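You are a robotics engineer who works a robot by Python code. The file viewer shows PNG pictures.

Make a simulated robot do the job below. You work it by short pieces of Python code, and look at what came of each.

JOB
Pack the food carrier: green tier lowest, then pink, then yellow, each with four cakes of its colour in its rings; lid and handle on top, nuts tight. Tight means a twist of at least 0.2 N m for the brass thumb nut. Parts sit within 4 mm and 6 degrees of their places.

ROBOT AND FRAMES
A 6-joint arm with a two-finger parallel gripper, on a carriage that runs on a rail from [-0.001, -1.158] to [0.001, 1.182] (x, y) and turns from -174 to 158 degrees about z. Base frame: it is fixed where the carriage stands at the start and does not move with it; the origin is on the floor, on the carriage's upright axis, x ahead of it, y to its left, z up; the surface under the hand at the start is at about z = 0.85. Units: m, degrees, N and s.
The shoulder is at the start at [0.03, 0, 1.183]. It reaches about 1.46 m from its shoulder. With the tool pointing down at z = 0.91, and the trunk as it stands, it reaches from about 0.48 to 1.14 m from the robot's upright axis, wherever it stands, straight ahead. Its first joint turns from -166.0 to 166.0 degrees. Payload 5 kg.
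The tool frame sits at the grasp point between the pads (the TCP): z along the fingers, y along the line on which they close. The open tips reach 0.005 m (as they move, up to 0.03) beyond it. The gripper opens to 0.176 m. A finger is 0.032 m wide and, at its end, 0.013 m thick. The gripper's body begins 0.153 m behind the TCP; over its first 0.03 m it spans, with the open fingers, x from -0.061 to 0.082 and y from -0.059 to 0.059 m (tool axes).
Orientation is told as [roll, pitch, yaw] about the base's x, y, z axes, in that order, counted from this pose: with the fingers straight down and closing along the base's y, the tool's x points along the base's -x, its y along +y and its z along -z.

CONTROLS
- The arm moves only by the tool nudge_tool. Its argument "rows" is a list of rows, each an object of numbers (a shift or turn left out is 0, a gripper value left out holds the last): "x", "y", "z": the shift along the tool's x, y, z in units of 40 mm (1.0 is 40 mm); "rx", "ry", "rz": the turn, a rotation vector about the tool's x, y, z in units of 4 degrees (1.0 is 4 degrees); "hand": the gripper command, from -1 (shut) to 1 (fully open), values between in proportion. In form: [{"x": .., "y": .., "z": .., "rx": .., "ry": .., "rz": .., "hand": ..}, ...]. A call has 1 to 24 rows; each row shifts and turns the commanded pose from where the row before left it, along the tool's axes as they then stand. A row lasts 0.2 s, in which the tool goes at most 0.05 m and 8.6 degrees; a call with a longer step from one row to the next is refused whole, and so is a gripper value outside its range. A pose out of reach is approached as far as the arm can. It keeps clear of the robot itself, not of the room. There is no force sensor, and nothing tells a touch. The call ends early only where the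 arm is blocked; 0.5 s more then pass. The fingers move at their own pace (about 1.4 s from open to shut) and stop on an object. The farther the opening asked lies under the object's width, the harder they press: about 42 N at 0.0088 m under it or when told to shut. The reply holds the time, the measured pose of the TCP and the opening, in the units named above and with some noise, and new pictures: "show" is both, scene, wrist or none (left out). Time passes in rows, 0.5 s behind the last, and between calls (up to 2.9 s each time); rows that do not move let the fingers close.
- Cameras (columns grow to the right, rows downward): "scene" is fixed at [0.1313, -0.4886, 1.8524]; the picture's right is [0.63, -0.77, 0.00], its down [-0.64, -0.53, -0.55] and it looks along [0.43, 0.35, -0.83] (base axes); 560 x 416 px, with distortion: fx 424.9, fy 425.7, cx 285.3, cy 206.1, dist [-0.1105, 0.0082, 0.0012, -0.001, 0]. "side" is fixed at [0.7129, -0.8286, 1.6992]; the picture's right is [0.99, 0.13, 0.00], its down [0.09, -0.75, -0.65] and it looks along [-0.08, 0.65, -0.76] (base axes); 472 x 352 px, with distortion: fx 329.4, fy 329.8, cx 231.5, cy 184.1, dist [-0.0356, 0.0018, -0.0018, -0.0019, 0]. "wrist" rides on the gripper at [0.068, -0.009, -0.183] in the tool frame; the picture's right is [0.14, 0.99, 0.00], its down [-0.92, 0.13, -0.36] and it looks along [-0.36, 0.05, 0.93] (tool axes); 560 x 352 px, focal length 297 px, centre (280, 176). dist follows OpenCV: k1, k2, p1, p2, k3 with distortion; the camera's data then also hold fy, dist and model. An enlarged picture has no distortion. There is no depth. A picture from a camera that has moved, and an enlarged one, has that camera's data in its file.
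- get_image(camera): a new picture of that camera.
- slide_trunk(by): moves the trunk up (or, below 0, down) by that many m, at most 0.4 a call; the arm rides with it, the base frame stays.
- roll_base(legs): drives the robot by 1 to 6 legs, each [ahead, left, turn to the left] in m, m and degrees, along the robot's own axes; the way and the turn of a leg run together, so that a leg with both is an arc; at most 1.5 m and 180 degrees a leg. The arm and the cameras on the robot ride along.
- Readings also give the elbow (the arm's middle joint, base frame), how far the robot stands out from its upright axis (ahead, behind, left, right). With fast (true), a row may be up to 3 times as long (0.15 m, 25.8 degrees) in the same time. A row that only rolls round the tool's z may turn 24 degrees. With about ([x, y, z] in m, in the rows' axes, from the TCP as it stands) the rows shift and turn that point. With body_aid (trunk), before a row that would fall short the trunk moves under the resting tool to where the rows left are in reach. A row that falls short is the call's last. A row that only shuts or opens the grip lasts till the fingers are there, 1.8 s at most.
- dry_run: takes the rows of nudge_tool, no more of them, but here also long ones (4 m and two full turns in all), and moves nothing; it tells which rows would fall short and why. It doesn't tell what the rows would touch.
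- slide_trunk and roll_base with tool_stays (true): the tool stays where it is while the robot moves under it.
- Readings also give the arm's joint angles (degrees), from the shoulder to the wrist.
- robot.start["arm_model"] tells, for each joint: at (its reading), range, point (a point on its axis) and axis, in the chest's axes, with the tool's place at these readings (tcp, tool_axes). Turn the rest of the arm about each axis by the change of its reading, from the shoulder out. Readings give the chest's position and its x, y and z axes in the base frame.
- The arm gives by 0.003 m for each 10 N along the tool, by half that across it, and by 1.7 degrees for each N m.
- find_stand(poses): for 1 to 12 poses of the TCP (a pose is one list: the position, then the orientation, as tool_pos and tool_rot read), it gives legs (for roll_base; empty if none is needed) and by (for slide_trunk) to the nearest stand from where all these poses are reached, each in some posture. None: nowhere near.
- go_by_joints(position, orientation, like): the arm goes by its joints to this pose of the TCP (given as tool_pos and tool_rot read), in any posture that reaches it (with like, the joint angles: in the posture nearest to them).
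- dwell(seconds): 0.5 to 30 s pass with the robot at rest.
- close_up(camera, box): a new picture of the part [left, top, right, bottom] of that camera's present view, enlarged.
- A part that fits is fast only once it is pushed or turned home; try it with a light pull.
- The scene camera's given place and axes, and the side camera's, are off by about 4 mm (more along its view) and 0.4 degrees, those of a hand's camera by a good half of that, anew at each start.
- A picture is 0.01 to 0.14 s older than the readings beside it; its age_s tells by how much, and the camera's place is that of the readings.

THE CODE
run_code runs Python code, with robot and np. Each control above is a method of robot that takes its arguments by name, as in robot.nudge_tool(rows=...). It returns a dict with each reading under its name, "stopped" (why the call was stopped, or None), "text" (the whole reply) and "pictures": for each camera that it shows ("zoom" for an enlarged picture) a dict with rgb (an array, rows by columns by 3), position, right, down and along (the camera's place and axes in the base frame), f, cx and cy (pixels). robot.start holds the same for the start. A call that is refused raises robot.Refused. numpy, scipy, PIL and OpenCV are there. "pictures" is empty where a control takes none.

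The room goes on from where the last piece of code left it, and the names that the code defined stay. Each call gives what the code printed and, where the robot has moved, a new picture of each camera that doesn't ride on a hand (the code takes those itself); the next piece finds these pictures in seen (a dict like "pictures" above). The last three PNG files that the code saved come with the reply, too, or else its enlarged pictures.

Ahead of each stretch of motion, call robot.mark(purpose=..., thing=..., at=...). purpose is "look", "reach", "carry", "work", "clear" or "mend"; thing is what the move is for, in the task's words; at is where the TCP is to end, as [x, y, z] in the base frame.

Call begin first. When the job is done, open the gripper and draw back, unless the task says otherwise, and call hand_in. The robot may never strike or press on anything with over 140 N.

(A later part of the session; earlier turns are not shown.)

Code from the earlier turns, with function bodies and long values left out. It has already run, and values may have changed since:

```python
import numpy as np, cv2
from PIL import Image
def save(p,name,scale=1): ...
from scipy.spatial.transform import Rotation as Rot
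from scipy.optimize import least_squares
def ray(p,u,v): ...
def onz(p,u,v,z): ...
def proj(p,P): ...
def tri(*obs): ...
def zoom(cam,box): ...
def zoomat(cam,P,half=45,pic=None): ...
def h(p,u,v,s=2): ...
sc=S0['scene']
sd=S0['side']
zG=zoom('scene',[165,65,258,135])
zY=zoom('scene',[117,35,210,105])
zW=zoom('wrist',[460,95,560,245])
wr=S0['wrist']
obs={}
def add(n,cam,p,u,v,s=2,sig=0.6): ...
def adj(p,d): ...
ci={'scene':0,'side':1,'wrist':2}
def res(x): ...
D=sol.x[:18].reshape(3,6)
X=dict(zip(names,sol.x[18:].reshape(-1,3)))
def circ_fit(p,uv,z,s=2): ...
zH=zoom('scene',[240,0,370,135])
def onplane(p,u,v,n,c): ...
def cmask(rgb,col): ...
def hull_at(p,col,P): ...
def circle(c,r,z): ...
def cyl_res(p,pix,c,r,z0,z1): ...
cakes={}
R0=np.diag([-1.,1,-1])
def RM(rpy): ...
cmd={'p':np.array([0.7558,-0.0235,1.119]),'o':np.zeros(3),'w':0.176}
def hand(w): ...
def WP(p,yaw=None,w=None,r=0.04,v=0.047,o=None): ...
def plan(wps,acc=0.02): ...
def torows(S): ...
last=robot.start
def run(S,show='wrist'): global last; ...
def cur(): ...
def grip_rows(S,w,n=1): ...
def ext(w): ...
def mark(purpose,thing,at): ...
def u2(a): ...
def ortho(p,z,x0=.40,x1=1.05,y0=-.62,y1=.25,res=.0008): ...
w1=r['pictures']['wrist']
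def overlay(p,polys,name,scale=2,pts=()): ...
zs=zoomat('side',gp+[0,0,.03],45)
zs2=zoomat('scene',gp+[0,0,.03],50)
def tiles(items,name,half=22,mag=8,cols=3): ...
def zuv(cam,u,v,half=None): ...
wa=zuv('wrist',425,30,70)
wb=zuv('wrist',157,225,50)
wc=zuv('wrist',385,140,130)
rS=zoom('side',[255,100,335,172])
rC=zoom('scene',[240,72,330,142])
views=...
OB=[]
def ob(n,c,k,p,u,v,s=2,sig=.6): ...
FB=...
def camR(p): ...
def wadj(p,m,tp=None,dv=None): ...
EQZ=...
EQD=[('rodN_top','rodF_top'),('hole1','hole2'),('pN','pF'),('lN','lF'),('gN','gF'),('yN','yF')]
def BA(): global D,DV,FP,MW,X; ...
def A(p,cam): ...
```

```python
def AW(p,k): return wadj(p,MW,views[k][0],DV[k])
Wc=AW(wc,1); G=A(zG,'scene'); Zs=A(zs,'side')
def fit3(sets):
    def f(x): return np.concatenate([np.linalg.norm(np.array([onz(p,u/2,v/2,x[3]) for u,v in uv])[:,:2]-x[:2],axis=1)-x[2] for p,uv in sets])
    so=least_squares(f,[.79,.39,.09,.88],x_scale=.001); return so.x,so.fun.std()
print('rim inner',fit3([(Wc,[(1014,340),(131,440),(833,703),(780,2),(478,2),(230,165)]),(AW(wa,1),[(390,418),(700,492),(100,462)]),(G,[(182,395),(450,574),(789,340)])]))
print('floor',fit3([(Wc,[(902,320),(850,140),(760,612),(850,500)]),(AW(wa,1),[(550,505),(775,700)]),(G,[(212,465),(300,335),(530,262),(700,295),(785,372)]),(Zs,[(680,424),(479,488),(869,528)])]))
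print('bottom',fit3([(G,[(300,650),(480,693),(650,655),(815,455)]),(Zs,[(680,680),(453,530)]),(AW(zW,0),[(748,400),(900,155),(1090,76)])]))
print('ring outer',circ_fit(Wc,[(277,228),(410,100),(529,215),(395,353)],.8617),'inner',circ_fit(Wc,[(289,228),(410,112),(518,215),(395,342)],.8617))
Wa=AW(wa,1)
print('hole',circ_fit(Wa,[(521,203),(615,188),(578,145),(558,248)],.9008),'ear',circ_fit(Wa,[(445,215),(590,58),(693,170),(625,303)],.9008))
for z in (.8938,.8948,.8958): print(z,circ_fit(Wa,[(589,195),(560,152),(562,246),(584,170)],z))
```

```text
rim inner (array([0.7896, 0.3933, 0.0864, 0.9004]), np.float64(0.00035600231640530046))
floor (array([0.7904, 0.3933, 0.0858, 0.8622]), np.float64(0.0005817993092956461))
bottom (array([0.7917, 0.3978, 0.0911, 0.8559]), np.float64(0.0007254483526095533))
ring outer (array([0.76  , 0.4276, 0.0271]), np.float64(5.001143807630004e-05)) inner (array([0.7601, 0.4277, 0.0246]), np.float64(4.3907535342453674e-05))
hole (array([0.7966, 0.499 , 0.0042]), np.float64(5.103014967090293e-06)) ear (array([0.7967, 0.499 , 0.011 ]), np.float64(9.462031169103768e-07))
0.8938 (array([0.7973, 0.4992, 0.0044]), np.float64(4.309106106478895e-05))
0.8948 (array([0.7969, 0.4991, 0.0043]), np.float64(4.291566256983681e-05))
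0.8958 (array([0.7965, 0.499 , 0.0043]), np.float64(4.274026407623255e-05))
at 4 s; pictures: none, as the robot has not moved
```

```python
def tierfrom(n,f):
    d=X[f]-X[n]; return (X[n]+X[f])/2,np.degrees(np.arctan2(d[1],d[0]))
tiers={'green':tierfrom('gN','gF'),'pink':tierfrom('pN','pF'),'yellow':tierfrom('yN','yF'),'lid':tierfrom('lN','lF')}
CC,CA=tierfrom('rodN_top','rodF_top')
c,a=tiers['green']; gp=c+0.0880*u2(a+90); gp[2]=0.905
mark('reach','green tier',gp)
S=plan([WP([gp[0],gp[1],0.93],a-180,0.017,v=.025,r=.01),WP(gp,v=.015)])
S=grip_rows(S,0.0,2)
r=run(S); w2=r['pictures']['wrist']; save(w2,'a.png',2)
zs=zoomat('side',c+[-.02,0,.0],42); save(zs,'b.png',2)
zs2=zoomat('scene',c+[-.02,0,.0],50); save(zs2,'c.png',2)
```

```text
t=5.7 rows=6 pos=[0.7026, 0.3978, 0.9059] err(mm)=[ 0.6 -1.1  0.9] rot=[0.0, -0.3, -93.5] open=0.0056 (cmd 0.0000) stopped=None
at 6 s; pictures: scene, side, a.png, b.png, c.png
```

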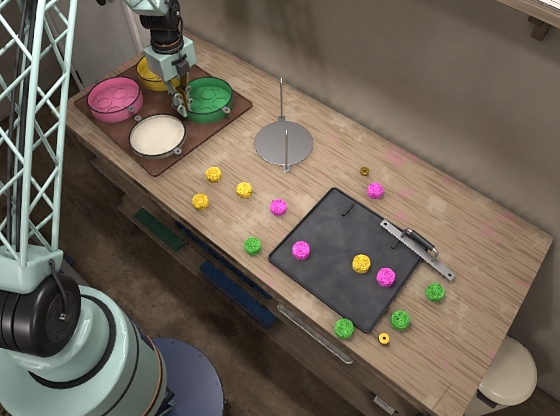

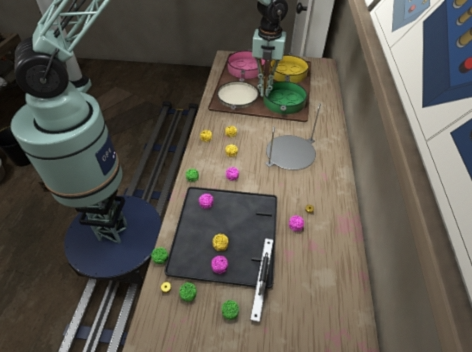

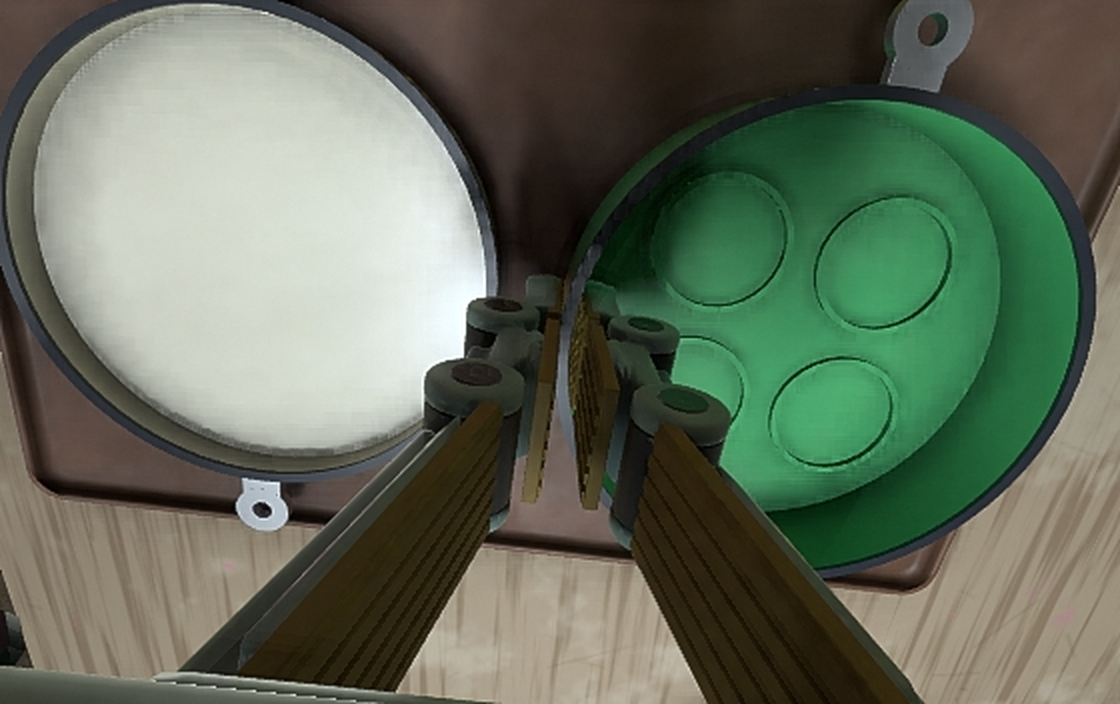

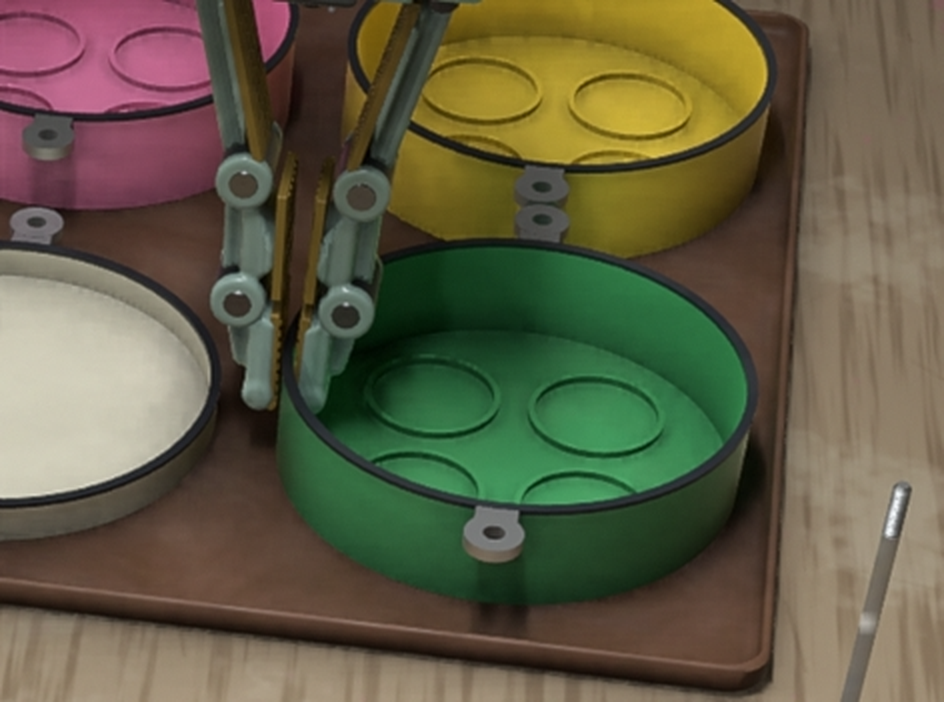

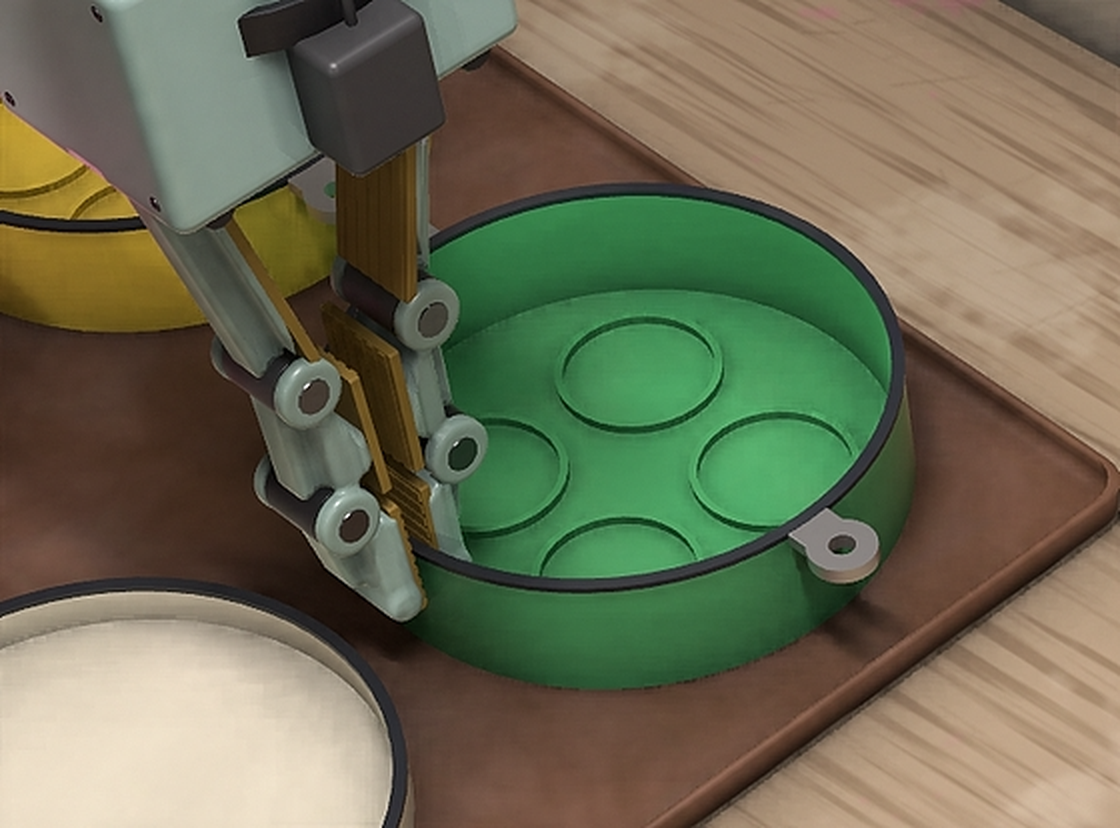

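```python
Zs=A(zs,'side');Zc=A(zs2,'scene');W2=A(w2,'wrist')
n,e=tri(h(Zs,494,533),h(Zc,842,544)); print(n,e,n-X['gN'])
f,e=tri(h(Zs,541,218),h(Zc,332,190),h(W2,932,29)); print(f,e,f-X['gF'])
print(proj(W2,[X['gF'],X['lN'],X['ring1']])*2, proj(Zs,[X['gF'],X['gN'],X['yN']])*2,proj(Zc,[X['gF'],X['gN']])*2)
for i in range(3):
    g=robot.get_image(camera='wrist'); print(g.get('tool_pos'),g['pictures']['wrist']['position'])
```

```text
[0.7844 0.2878 0.9003] [0.2, 0.2] [ 0.0014  0.0005 -0.0005]
[0.7942 0.5032 0.9064] [7.8, 11.9, 5.5] [-0.0024  0.0042  0.0056]
[[925.971   27.6155]
 [259.2821 512.0954]
 [880.2378 266.646 ]] [[536.9814 218.3231]
 [490.5591 531.7526]
 [540.9826 185.9121]] [[385.861  223.8251]
 [839.5414 546.8459]]
None [0.6983 0.468  1.0885]
None [0.6983 0.468  1.0885]
None [0.6983 0.468  1.0885]
at 6 s; pictures: none, as the robot has not moved
```

```python
def rod_clear(S,off,top,hgt):
    m=1
    for a,b in zip(S[:-1],S[1:]):
        for t in np.linspace(0,1,6):
            s=a+(b-a)*t; c=s[:3]+RM(s[3:6])@np.array([0,off,0])
            for k in('rodN_top','rodF_top'):
                dr=np.linalg.norm((X[k]-c)[:2])-0.091-0.003; dz=(c[2]+top-hgt)-X[k][2]
                m=min(m,max(dr,dz))
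    return m
OFF=0.0894
tp=CC+OFF*u2(CA+90); tp[2]=1.040
g0=cmd['p'].copy(); y0=cmd['o'][2]
mid=g0+(tp-g0)*0.35
S=plan([WP([g0[0],g0[1],1.0],r=.05),WP([mid[0],mid[1],1.10],y0+(CA-180-y0)*.4,r=.06),WP([tp[0],tp[1],1.10],CA-180,r=.025),WP(tp,v=.02)],acc=.012)
print(len(S),rod_clear(S,OFF,-.0045,.043)); print(robot.dry_run(rows=torows(S))['text'])
mark('carry','green tier',[tp[0],tp[1],0.905])
r=run(S); w3=r['pictures']['wrist']
rS2=zoom('side',[255,90,335,162]); rC2=zoom('scene',[240,68,330,138]); wz=zuv('wrist',460,25,75)
save(rS2,'a.png',2); save(rC2,'b.png',2); save(wz,'c.png',2)
```

```text
15 0.010805770517872643
every row is in reach
t=8.9 rows=14 pos=[0.7626, 0.1476, 1.0402] err(mm)=[1.5 0.4 0.2] rot=[-0.3, 0.1, -136.4] open=0.0056 (cmd 0.0000) stopped=None
at 9 s; pictures: scene, side, a.png, b.png, c.png
```

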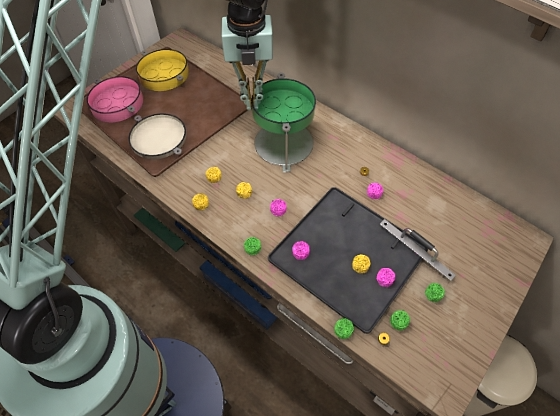

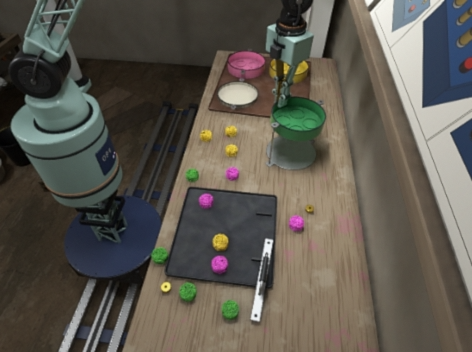

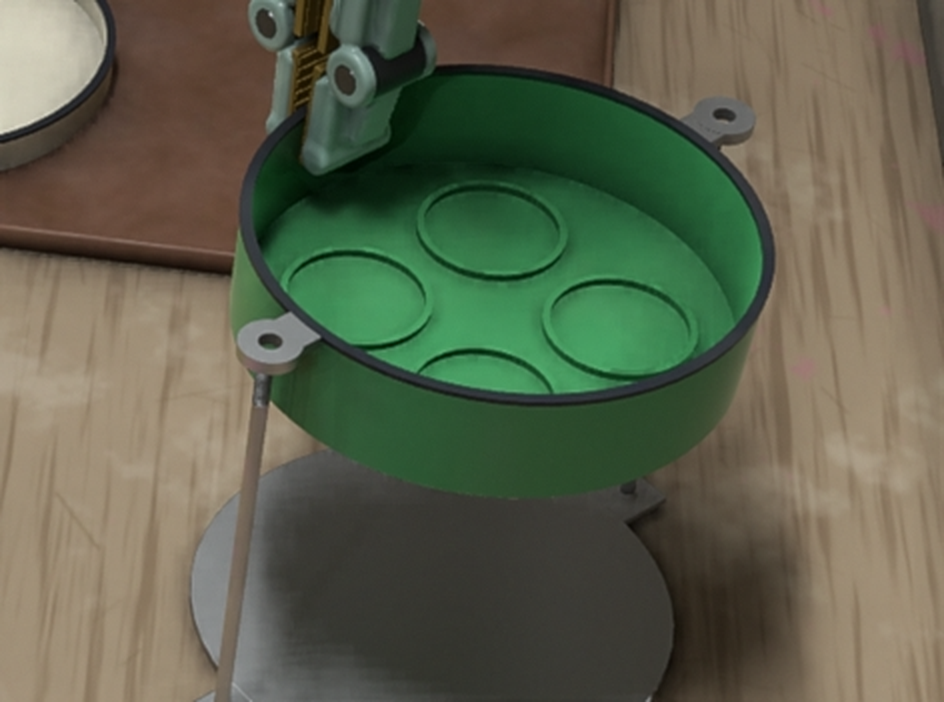

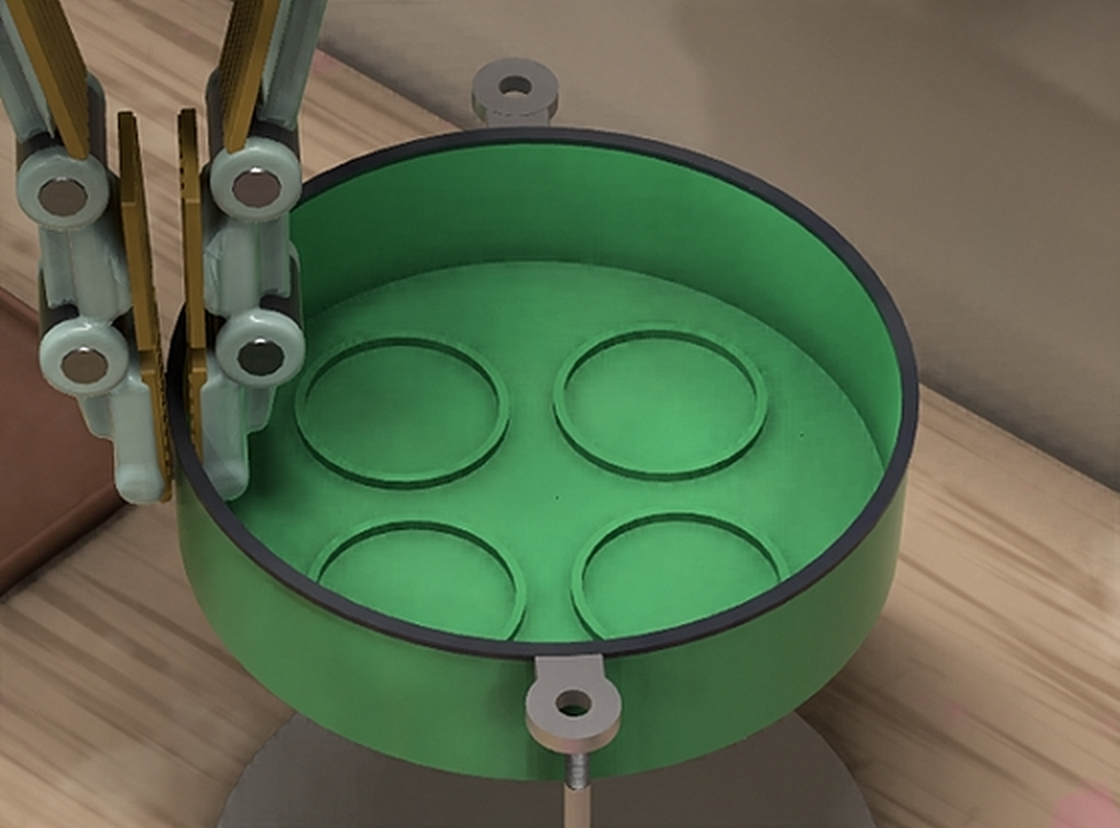

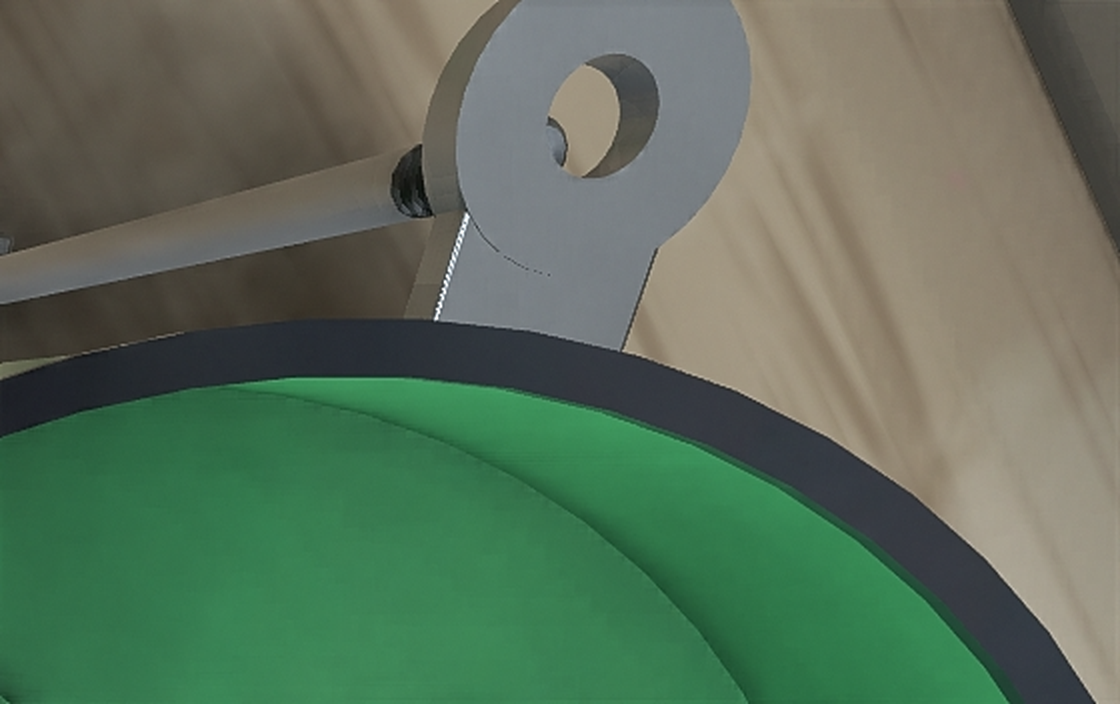

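```python
Zs=A(rS2,'side');Zc=A(rC2,'scene');Wz=A(wz,'wrist')
RN=tri(h(A(rS,'side'),265.5,262.5),h(A(rC,'scene'),579,680)); RF=tri(h(A(rS,'side'),716,36.5),h(A(rC,'scene'),515,68)); print(RN,RF)
RN=RN[0];RF=RF[0]
n,e=tri(h(Zs,269.5,341),h(Zc,573.5,703)); print(n,e,(n-RN)*1000)
f,e=tri(h(Zs,724,114.5),h(Zc,515,86)); print(f,e,(f-RF)*1000)
print('wrist hole',onz(Wz,603/2,116/2,f[2])-X['rodF_top'], proj(Wz,[X['rodF_top'],X['rodF_top']-[0,0,.0145],X['rodF_top']-[0,0,.12]])*2)
overlay(Wz,[circle(X['rodF_top'],.003,z) for z in(1.025,1.02,1.01,1.0,.98,.95,.92)]+[circle(f,.00425,f[2])],'a.png')
print('rim',fit3([(Zs,[(252,215),(500,72),(762,255),(545,395)]),(Zc,[(540,145),(899,400),(560,643),(189,440)])]))
for nm,a,b in[('r',(492,230),(402,409)),('r',(620,328),(660,403))]: print(tri(h(Zs,*a),h(Zc,*b)))
print(tri(h(Zs,492,230),h(Zc,402,409)),tri(h(Zs,620,328),h(Zc,683,592)),tri(h(Zs,357,298),h(Zc,418,599)))
```

```text
(array([0.7459, 0.0094, 1.0252]), [0.0, 0.0]) (array([0.8995, 0.1555, 1.0249]), [0.2, 0.2])
[0.7463 0.0113 1.0314] [0.1, 0.1] [0.3905 1.8692 6.2668]
[0.901  0.1566 1.0327] [0.2, 0.2] [1.5    1.0829 7.8054]
wrist hole [ 0.0023 -0.0006  0.0077] [[516.5204 143.4926]
 [424.4893 166.4066]
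 [ 16.1928 268.0645]]
rim (array([0.8235, 0.0845, 0.0872, 1.0311]), np.float64(0.0014930160740193473))
(array([0.8252, 0.131 , 0.9941]), [0.0, 0.0])
(array([0.8697, 0.0837, 0.992 ]), [0.0, 0.0])
(array([0.8252, 0.131 , 0.9941]), [0.0, 0.0]) (array([0.856 , 0.0655, 0.9812]), [23.3, 23.3]) (array([0.7776, 0.0857, 0.9938]), [0.4, 0.4])
at 9 s; pictures: a.png
```

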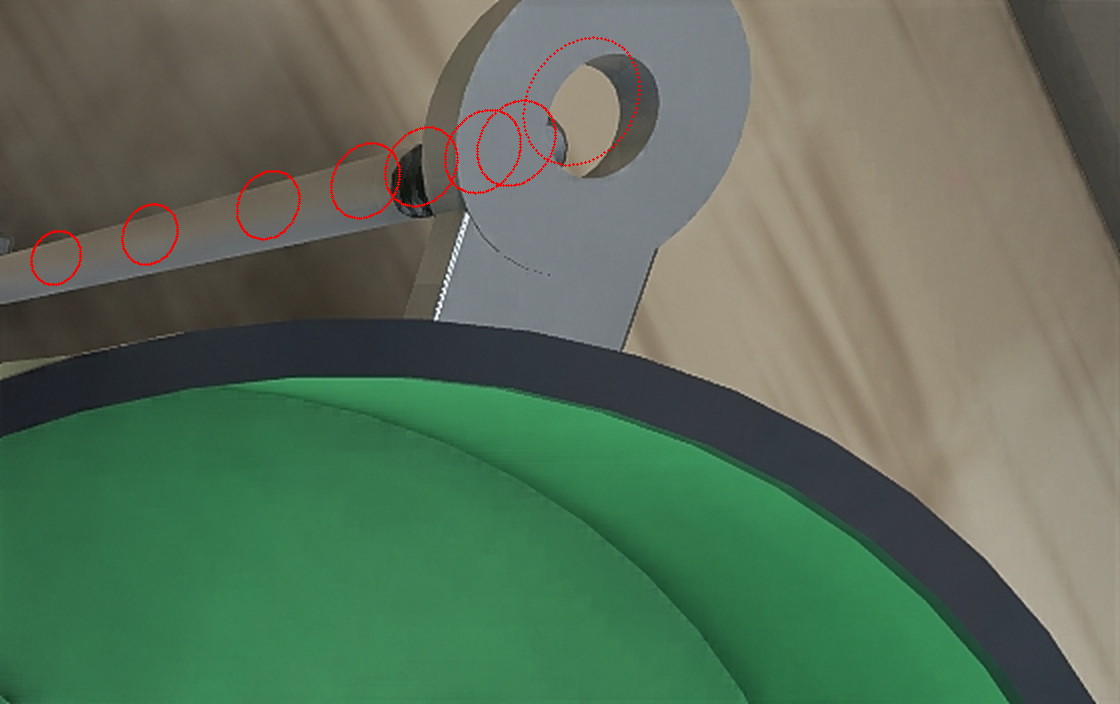

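```python
def frame(n,f,droop):
    ex=(f-n)/np.linalg.norm(f-n); ey=np.cross([0,0,1],ex); ey/=np.linalg.norm(ey)  # ey points to the gripped side
    ez=np.cross(ex,ey); F=np.stack([ex,ey,ez],1)
    return (n+f)/2, F@Rot.from_euler('x',droop,degrees=True).as_matrix()
def toolfor(c,F,ct,Ft):
    Rr=Ft@F.T; p=ct+Rr@(cmd['p']-c); R=Rr@RM(cmd['o'])
    o=Rot.from_matrix(R@R0).as_euler('xyz',degrees=True); o[2]+=360*np.round((cmd['o'][2]-o[2])/360); return p,o
c,F=frame(n,f,2.0); ct,Ft=frame(RN,RF,0); Ft=frame(np.r_[RN[:2],1],np.r_[RF[:2],1],0)[1]
p,o=toolfor(c,F,np.r_[ct[:2],1.0335],Ft); print(p,o,cmd)
TOPOFF=p[2]-1.0335
S=plan([WP(p,o=o,v=.004,r=.0005),WP(p-[0,0,.018],v=.006)])
print(S)
r=run(S); 
rS2=zoom('side',[255,90,335,162]); rC2=zoom('scene',[240,68,330,138]); wz=zuv('wrist',460,25,75)
save(rS2,'a.png',2); save(rC2,'b.png',2); save(wz,'c.png',2)
```

```text
[0.7597 0.1455 1.0383] [   1.9979   -0.3548 -136.0959] {'p': array([0.7611, 0.1472, 1.04  ]), 'o': array([   0.   ,    0.   , -136.444]), 'w': np.float64(0.0)}
[[   0.7611    0.1472    1.04      0.        0.     -136.444     0.    ]
 [   0.7606    0.1466    1.0394    0.6677   -0.1186 -136.3276    0.    ]
 [   0.7602    0.146     1.0389    1.3353   -0.2371 -136.2113    0.    ]
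 [   0.7597    0.1455    1.038     1.996    -0.3544 -136.0962    0.    ]
 [   0.7597    0.1455    1.0321    1.9979   -0.3548 -136.0959    0.    ]
 [   0.7597    0.1455    1.0261    1.9979   -0.3548 -136.0959    0.    ]
 [   0.7597    0.1455    1.0203    1.9979   -0.3548 -136.0959    0.    ]]
t=10.4 rows=6 pos=[0.7612, 0.1452, 1.0209] err(mm)=[ 1.5 -0.3  0.6] rot=[2.0, -0.3, -136.0] open=0.0056 (cmd 0.0000) stopped=None
at 10 s; pictures: scene, side, a.png, b.png, c.png
```

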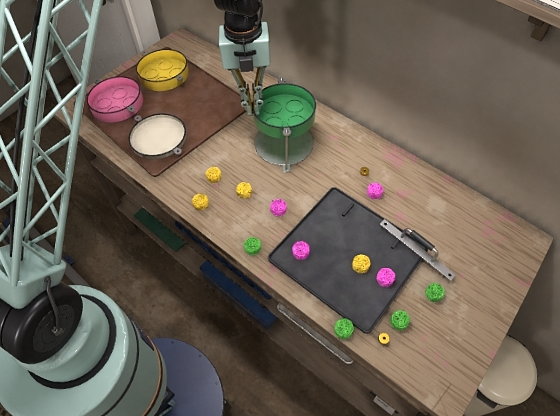

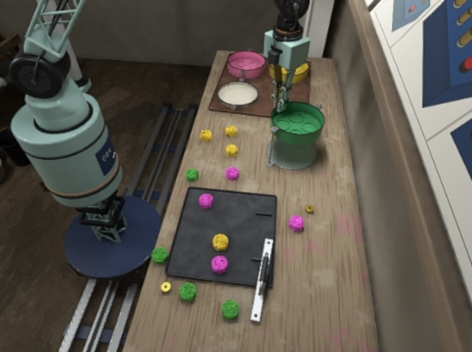

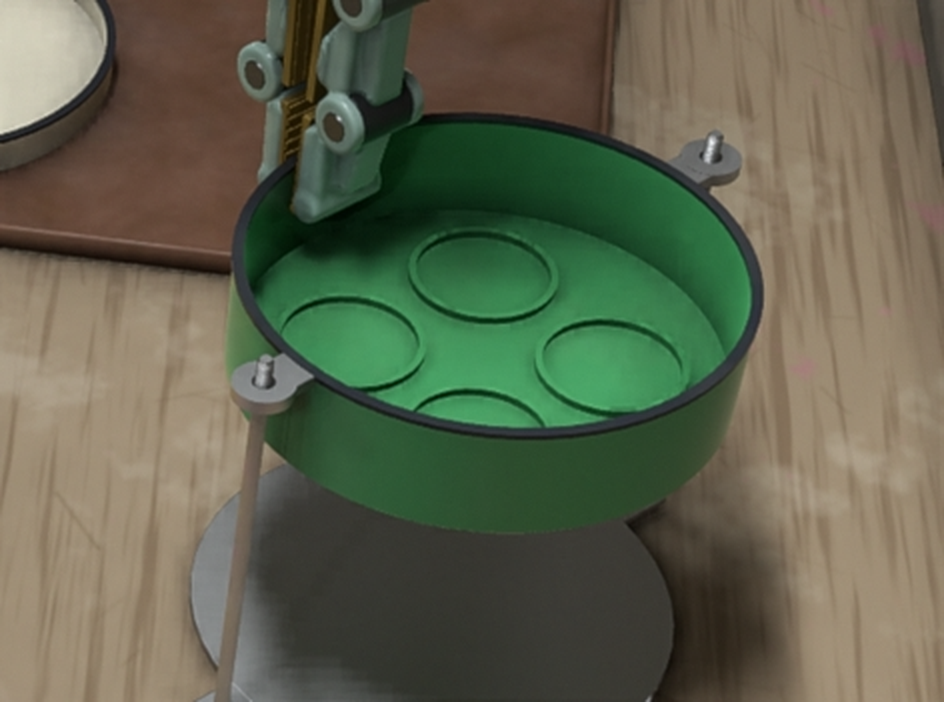

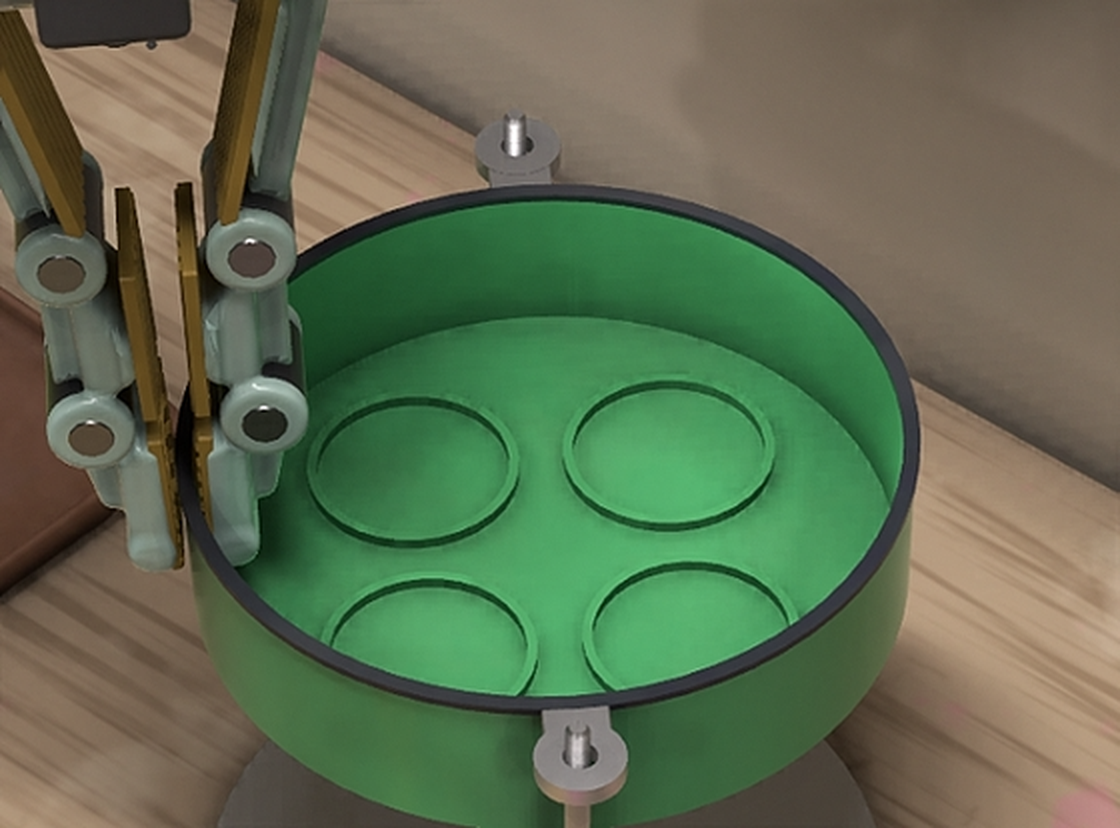

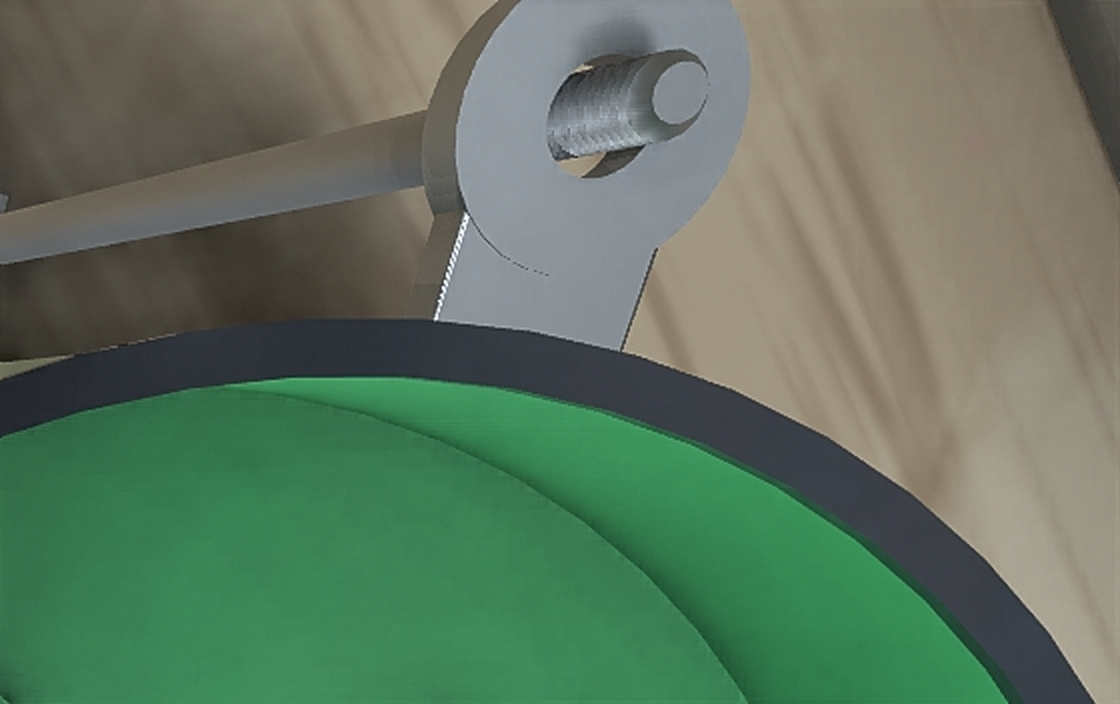

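```python
Zs=A(rS2,'side');Zc=A(rC2,'scene')
n,e=tri(h(Zs,262,383),h(Zc,580,758)); print(n,e,(n-RN)*1000)
f,e=tri(h(Zs,711,156),h(Zc,517,145)); print(f,e,(f-RF)*1000)
cc=(n+f)/2
for z in (.970,.972,.974): print(z,np.linalg.norm(onz(Zs,520/2,533/2,z)[:2]-cc[:2]))
print(tri(h(Zs,483,275),h(Zc,413,470)),tri(h(Zs,613,367),h(Zc,668,453)),tri(h(Zs,612,367),h(Zc,692,640)))
```

```text
[0.7455 0.0086 1.0158] [0.1, 0.1] [-0.403  -0.7954 -9.3523]
[0.8997 0.155  1.0159] [0.1, 0.1] [ 0.225 -0.491 -8.969]
0.97 0.0858104055605582
0.972 0.0879704636129848
0.974 0.09013634037832806
(array([0.8245, 0.1274, 0.9765]), [0.2, 0.2]) (array([0.8699, 0.0809, 0.9768]), [0.0, 0.0]) (array([0.8558, 0.0621, 0.9667]), [23.3, 23.3])
at 10 s; pictures: none, as the robot has not moved
```

```python
p=cmd['p']+[0,0.0005,-(1.01585-0.9003)]
S=plan([WP(p+[0,0,.012],v=.025,r=.004),WP(p,v=.006)],acc=.01)
r=run(S)
rS2=zoom('side',[255,105,335,177]); rC2=zoom('scene',[238,105,330,175]); wz=zuv('wrist',460,25,75)
save(rS2,'a.png',2); save(rC2,'b.png',2); save(wz,'c.png',2)
```

```text
t=12.3 rows=8 pos=[0.7623, 0.1452, 0.906] err(mm)=[ 2.6 -0.8  1.2] rot=[2.0, -0.3, -136.1] open=0.0056 (cmd 0.0000) stopped=None
at 12 s; pictures: scene, side, a.png, b.png, c.png
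```

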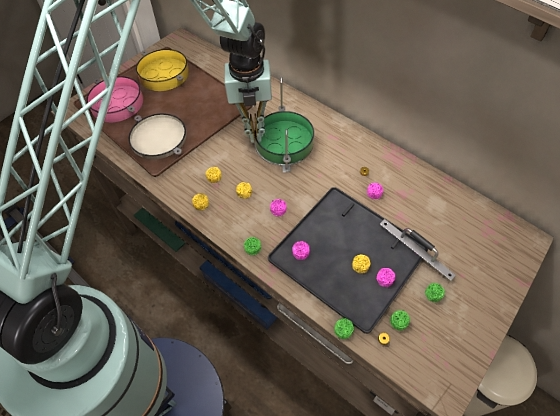

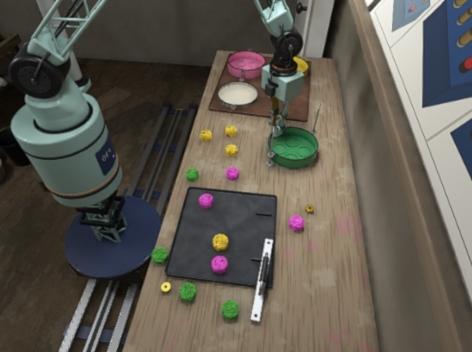

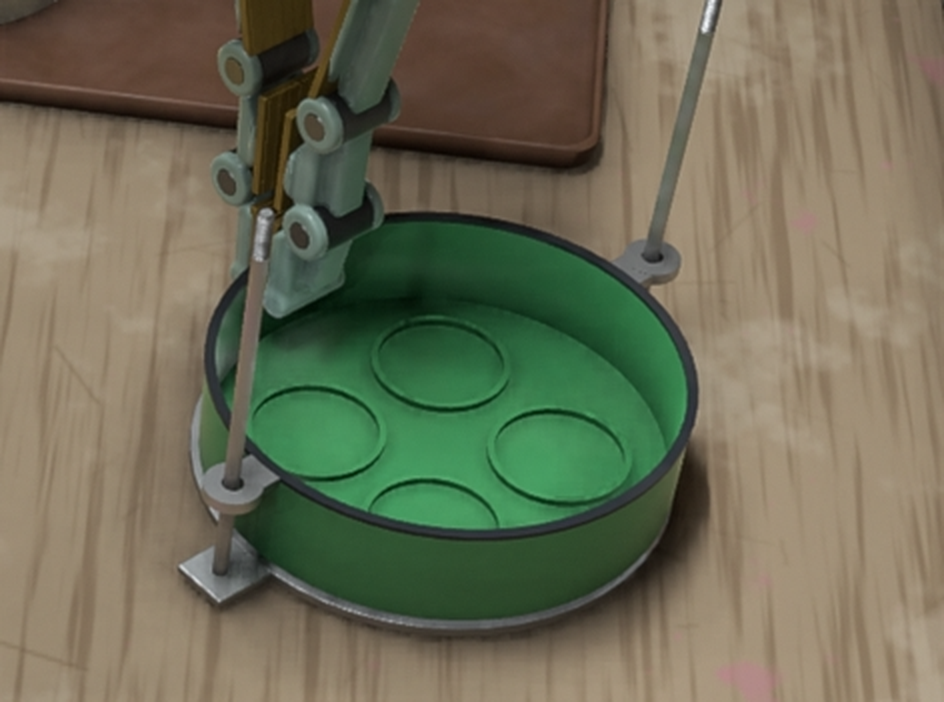

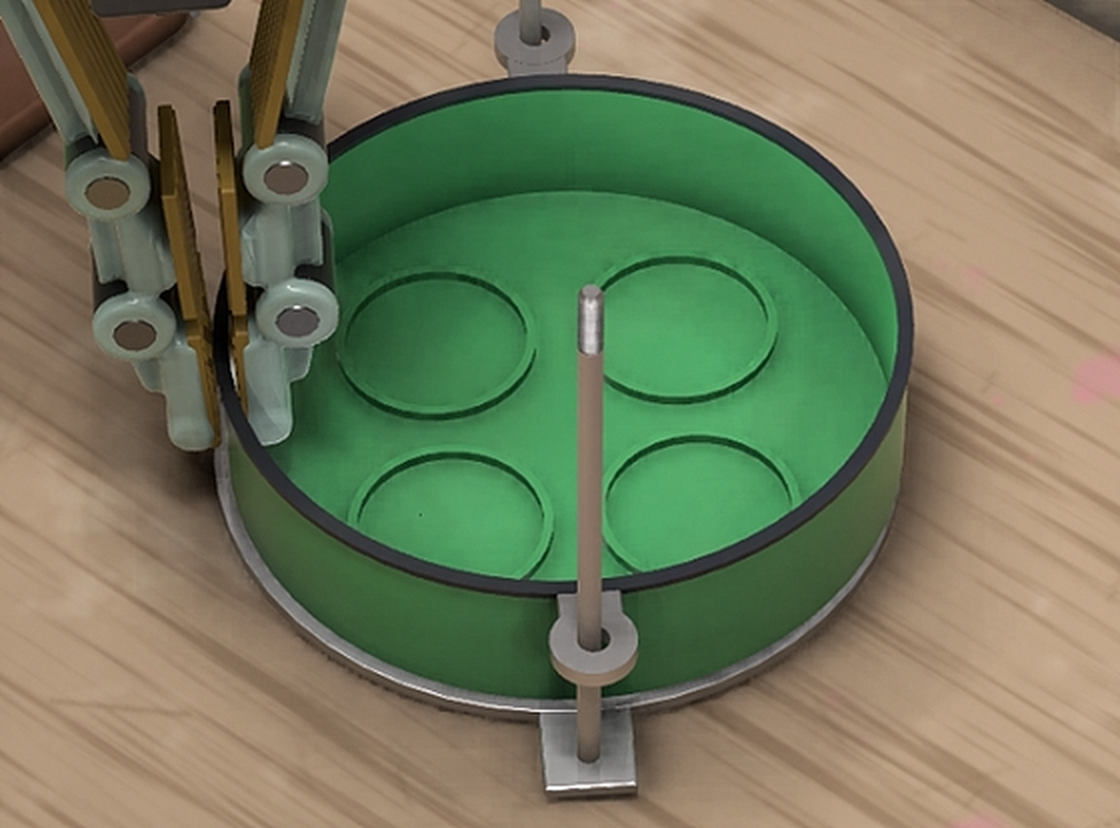

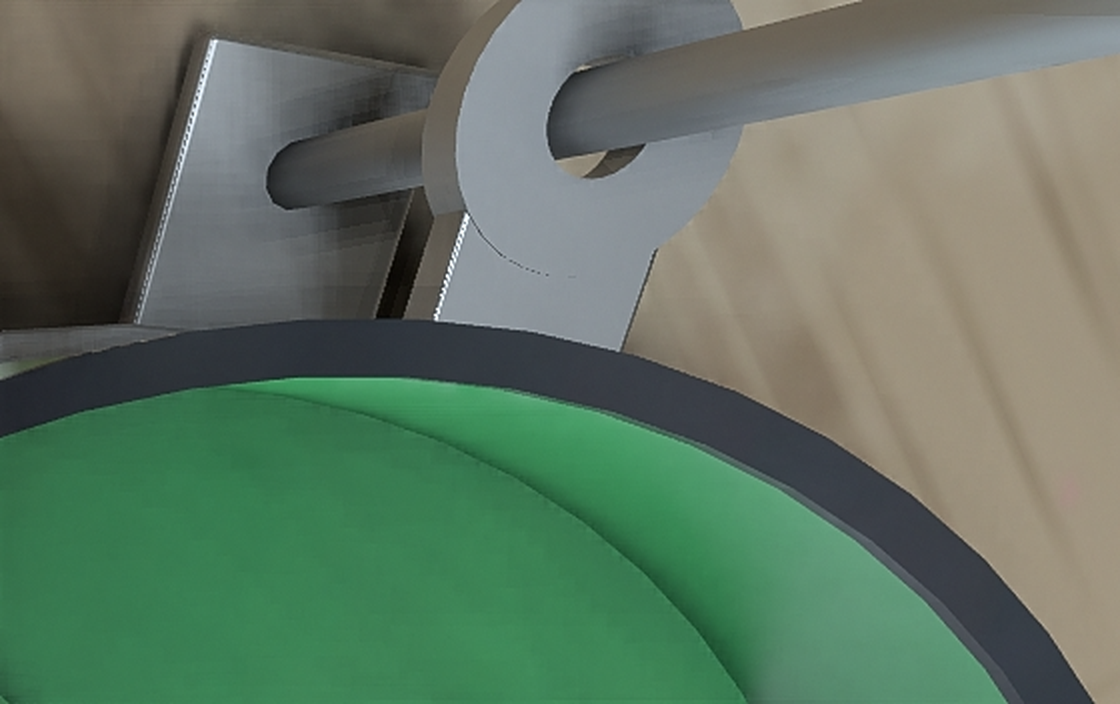

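```python
Zs=A(rS2,'side');Zc=A(rC2,'scene')
n,e=tri(h(Zs,233,483),h(Zc,594,641)); print(n,e,(n-RN)*1000)
f,e=tri(h(Zs,653,257),h(Zc,535,35)); print(f,e,(f-RF)*1000)
print('rod top',tri(h(Zs,266,213),h(Zc,591,291)),'rod base',tri(h(Zs,220.5,570),h(Zc,588.5,757)))
cc=(n+f)/2
overlay(Zc,[circle(cc,.0895,n[2]-.043),circle(CC,.092,.8575)],'a.png')
print(last['text'])
```

```text
[0.7463 0.0083 0.9031] [0.3, 0.3] [   0.4134   -1.1609 -122.078 ]
[0.9005 0.1544 0.9027] [0.2, 0.2] [   1.0627   -1.0989 -122.2157]
rod top (array([0.7458, 0.0095, 1.0253]), [0.1, 0.1]) rod base (array([0.7458, 0.0094, 0.8572]), [0.5, 0.5])
clock: 12.3
tool_pos: [0.7623, 0.1452, 0.906]
tool_rot: [2.0, -0.3, -136.1]
opening: 0.0056
joint angles: [-12.0, 42.8, 0.0, 108.3, -4.0, 28.2, 151.5]
elbow: [0.4931, 0.0982, 1.627]
joints allow a turn about the tool's z of: [20.0, -320.0]
trunk travel left (down, up): [-0.15, 0.2]
robot x, y, heading: [-0.0069, 0.0003, 0.0]
stands out: [0.828, 0.247, 1.413, 1.388]
chest position: [-0.0001, 0.0008, 1.1825]
chest axes: [[1.0, -0.0001, 0.0002], [0.0001, 1.0, 0.0001], [-0.0002, -0.0001, 1.0]]
at 12 s; pictures: a.png
```

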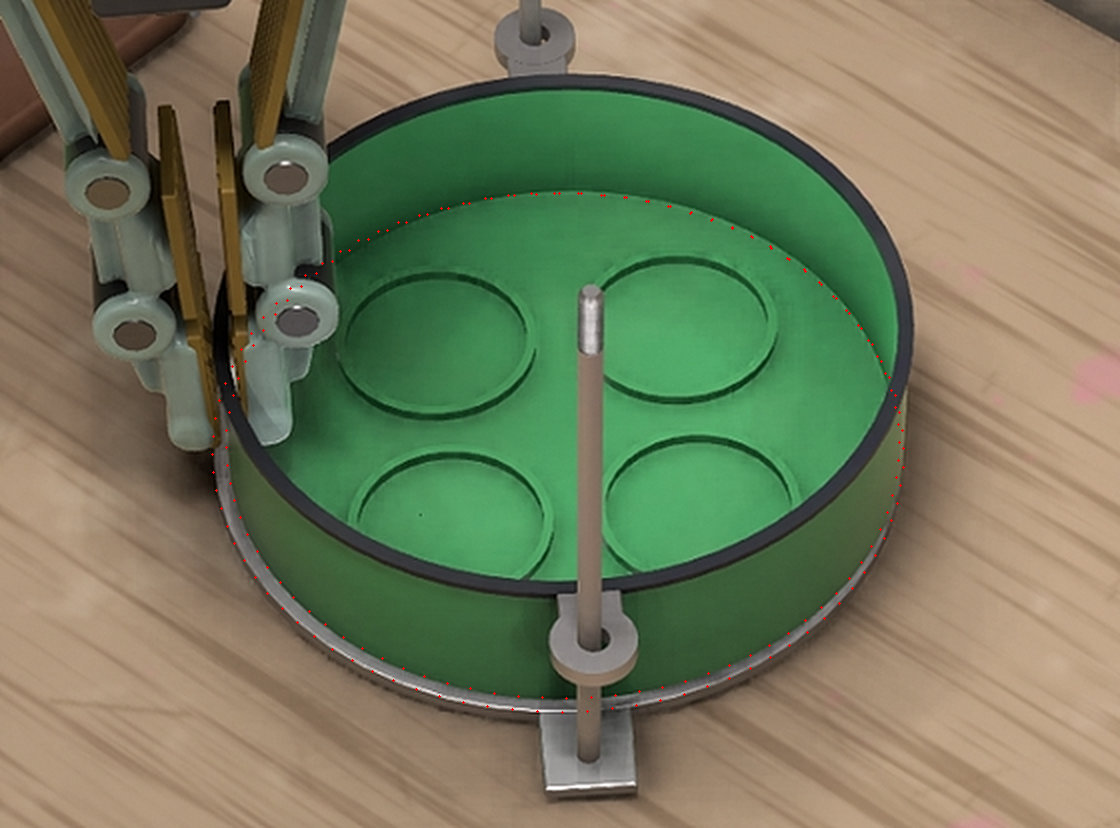

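```python
print(cmd)
for nm,a,b in[('+y d',(300,236),(297,319)),('-y d',(226,183),(133,335)),('+y m',(314,127),(286,178)),('-y m',(233,70),(108,192))]:
    P,e=tri(h(Zs,*a),h(Zc,*b)); print(nm,P,e,RM(cmd['o']).T@(P-cmd['p']))
print(tri(h(Zs,441,363),h(Zc,438,344)),tri(h(Zs,560,457),h(Zc,682,329)))
wfull=robot.get_image(camera='wrist')['pictures']['wrist']
Wz=A(wz,'wrist'); print(wz['position'])
print('wrist: hole', onz(Wz,603/2,116/2,.903),onz(Wz,603/2,116/2,.9005),'rod base',onz(Wz,292/2,175/2,.8575),X['rodF_base'])
save(zoom('side',[268,150,318,175]),'a.png',2)
```

```text
{'p': array([0.7597, 0.146 , 0.9048]), 'o': array([   1.9979,   -0.3548, -136.0959]), 'w': np.float64(0.0)}
+y d [0.7641 0.1195 0.9272] [0.3, 0.3] [-0.0153  0.0229 -0.0216]
-y d [0.7351 0.1492 0.9254] [0.1, 0.1] [-0.0156 -0.0187 -0.0212]
+y m [0.7635 0.1196 0.9774] [0.1, 0.1] [-0.016   0.0241 -0.0717]
-y m [0.7328 0.1504 0.9768] [0.0, 0.0] [-0.0168 -0.0193 -0.0726]
(array([0.825 , 0.1262, 0.8643]), [0.3, 0.3]) (array([0.87  , 0.0782, 0.8652]), [0.1, 0.1])
[0.8009 0.2043 1.0894]
wrist: hole [0.9011 0.1533 0.903 ] [0.9025 0.1526 0.9005] rod base [0.9001 0.1545 0.8575] [0.8996 0.1554 0.8575]
at 12 s; pictures: a.png
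```

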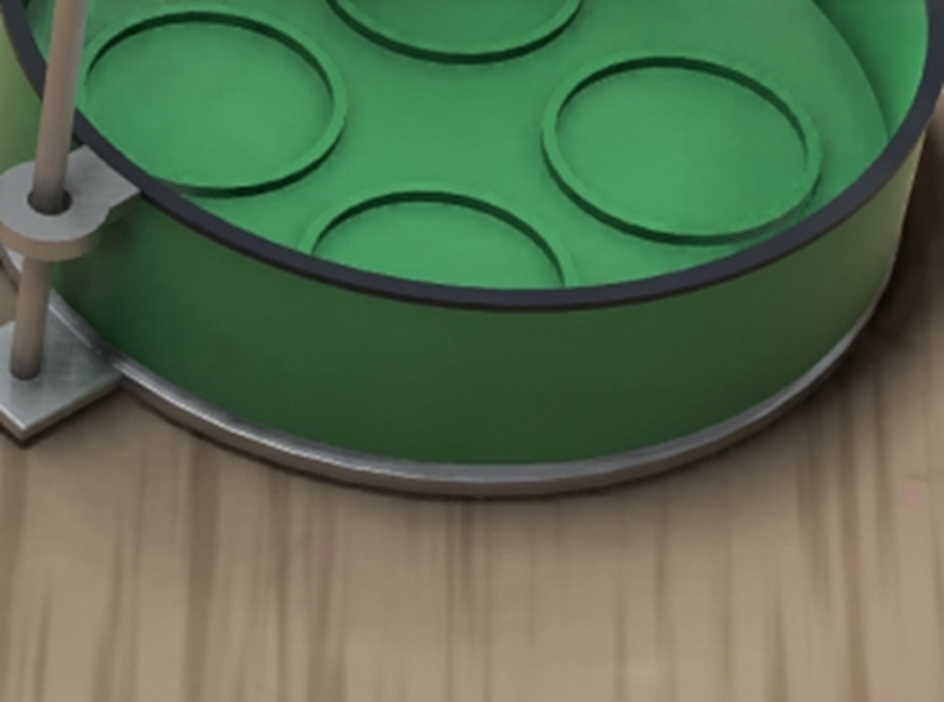

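```python
def fitcake(k,P=None):
    P=np.r_[cakes[k][:2],.868] if P is None else P
    V=[A(zoomat('scene',P,47,sc),'scene'),A(zoomat('side',P,40,sd),'side')]
    PX=[hull_at(v,k[0],P) for v in V]
    so=least_squares(lambda x:np.concatenate([cyl_res(v,px,x[:2],x[2],x[3],x[4]) for v,px in zip(V,PX)]),[P[0],P[1],.022,P[2]-.015,P[2]+.008],x_scale=.001)
    return so.x,so.fun.std()
for k in cakes:
    x,s=fitcake(k); print(k,x,round(s,2),(x-cakes[k])[:2]*1000)
    if s<0.7: cakes[k]=x
ZC=1.078
def hold(w,n=1): 
    e=cur(); e[6]=w; return np.vstack([cur()]+[e]*n)
def chain(*fs):
    keep={k:(v.copy() if hasattr(v,'copy') else v) for k,v in cmd.items()}; out=[cur()[None]]
    for f in fs:
        S=f(); out.append(S[1:]); cmd['p']=S[-1,:3].copy();cmd['o']=S[-1,3:6].copy();cmd['w']=S[-1,6]
    cmd.update(keep); return np.vstack(out)
k='g1'; cp=np.r_[cakes[k][:2],0.890]
p0=cmd['p']-[0.0005,-0.0005,.002]
S1=chain(lambda:plan([WP(p0,v=.003)]),lambda:hold(0.02))
mark('carry','green tier',p0); run(S1,show='none')
S2=plan([WP([p0[0],p0[1],0.985],o=[0,0,-136],w=.022,r=.04),WP([.66,.12,1.0],-125,.04,r=.06),WP([cp[0],cp[1],0.99],-100,.062,r=.05),WP(cp+[0,0,.035],v=.03)])
print(S2); print(robot.dry_run(rows=torows(np.vstack([S2,S2[-1]-[0,0,.036,0,0,0,0]])))['text'])
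```

```text
y1 [0.5886 0.1569 0.0222 0.8534 0.8748] 0.57 [ 0.5404 -0.9751]
y2 [0.4972 0.1191 0.0221 0.8528 0.8749] 0.56 [ 0.5635 -0.7452]
y3 [0.604  0.0503 0.022  0.8526 0.8739] 0.27 [ 0.7233 -0.6642]
p1 [ 0.6211 -0.0633  0.022   0.853   0.875 ] 0.45 [ 0.7368 -0.7626]
g1 [ 0.4848 -0.0885  0.022   0.854   0.8749] 0.4 [ 0.3177 -1.016 ]
p2 [ 0.5534 -0.1959  0.0223  0.8593  0.8806] 0.51 [ 0.3273 -1.0641]
y4 [ 0.621  -0.3399  0.0222  0.8592  0.8791] 0.39 [ 0.4764 -1.2064]
p3 [ 0.6287 -0.4097  0.0224  0.86    0.8788] 0.33 [ 0.4326 -1.1761]
g2 [ 0.4564 -0.4024  0.0224  0.8554  0.8745] 0.48 [ 0.3817 -1.0643]
g3 [ 0.5579 -0.4965  0.0221  0.8538  0.8747] 0.42 [ 0.2311 -1.1033]
g4 [ 0.6741 -0.5288  0.0222  0.8539  0.8734] 0.33 [ 0.2013 -1.2849]
p4 [ 0.841  -0.242   0.0221  0.8535  0.8741] 0.35 [ 0.5251 -1.2993]
t=13.2 rows=2 pos=[0.7603, 0.1454, 0.9018] err(mm)=[ 1.1 -1.1 -1. ] rot=[1.9, -0.3, -136.1] open=0.02 (cmd 0.0200) stopped=None
[[   0.7592    0.1465    0.9028    1.9979   -0.3548 -136.0959    0.02  ]
 [   0.7592    0.1465    0.916     1.6769   -0.2978 -136.0805    0.0203]
 [   0.7591    0.1465    0.9479    0.902    -0.1602 -136.0369    0.0211]
 [   0.7389    0.1411    0.9851    0.0721   -0.0128 -133.7547    0.0256]
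 [   0.6963    0.129     0.9944    0.        0.     -129.0081    0.0334]
 [   0.6567    0.1075    0.9979    0.        0.     -124.2322    0.0399]
 [   0.6236    0.0766    0.9979    0.        0.     -119.7992    0.0446]
 [   0.5943    0.0418    0.9963    0.        0.     -115.6311    0.0482]
 [   0.5651    0.0071    0.9946    0.        0.     -111.4642    0.0519]
 [   0.5359   -0.0277    0.9929    0.        0.     -107.2974    0.0556]
 [   0.5071   -0.062     0.9899    0.        0.     -103.1867    0.0592]
 [   0.4882   -0.0845    0.9674    0.        0.     -100.4838    0.0616]
 [   0.4848   -0.0885    0.9382    0.        0.     -100.        0.062 ]
 [   0.4848   -0.0885    0.925     0.        0.     -100.        0.062 ]]
every row is in reach
at 13 s; pictures: scene, side, 109_zoom.png, 110_zoom.png, 111_zoom.png
```

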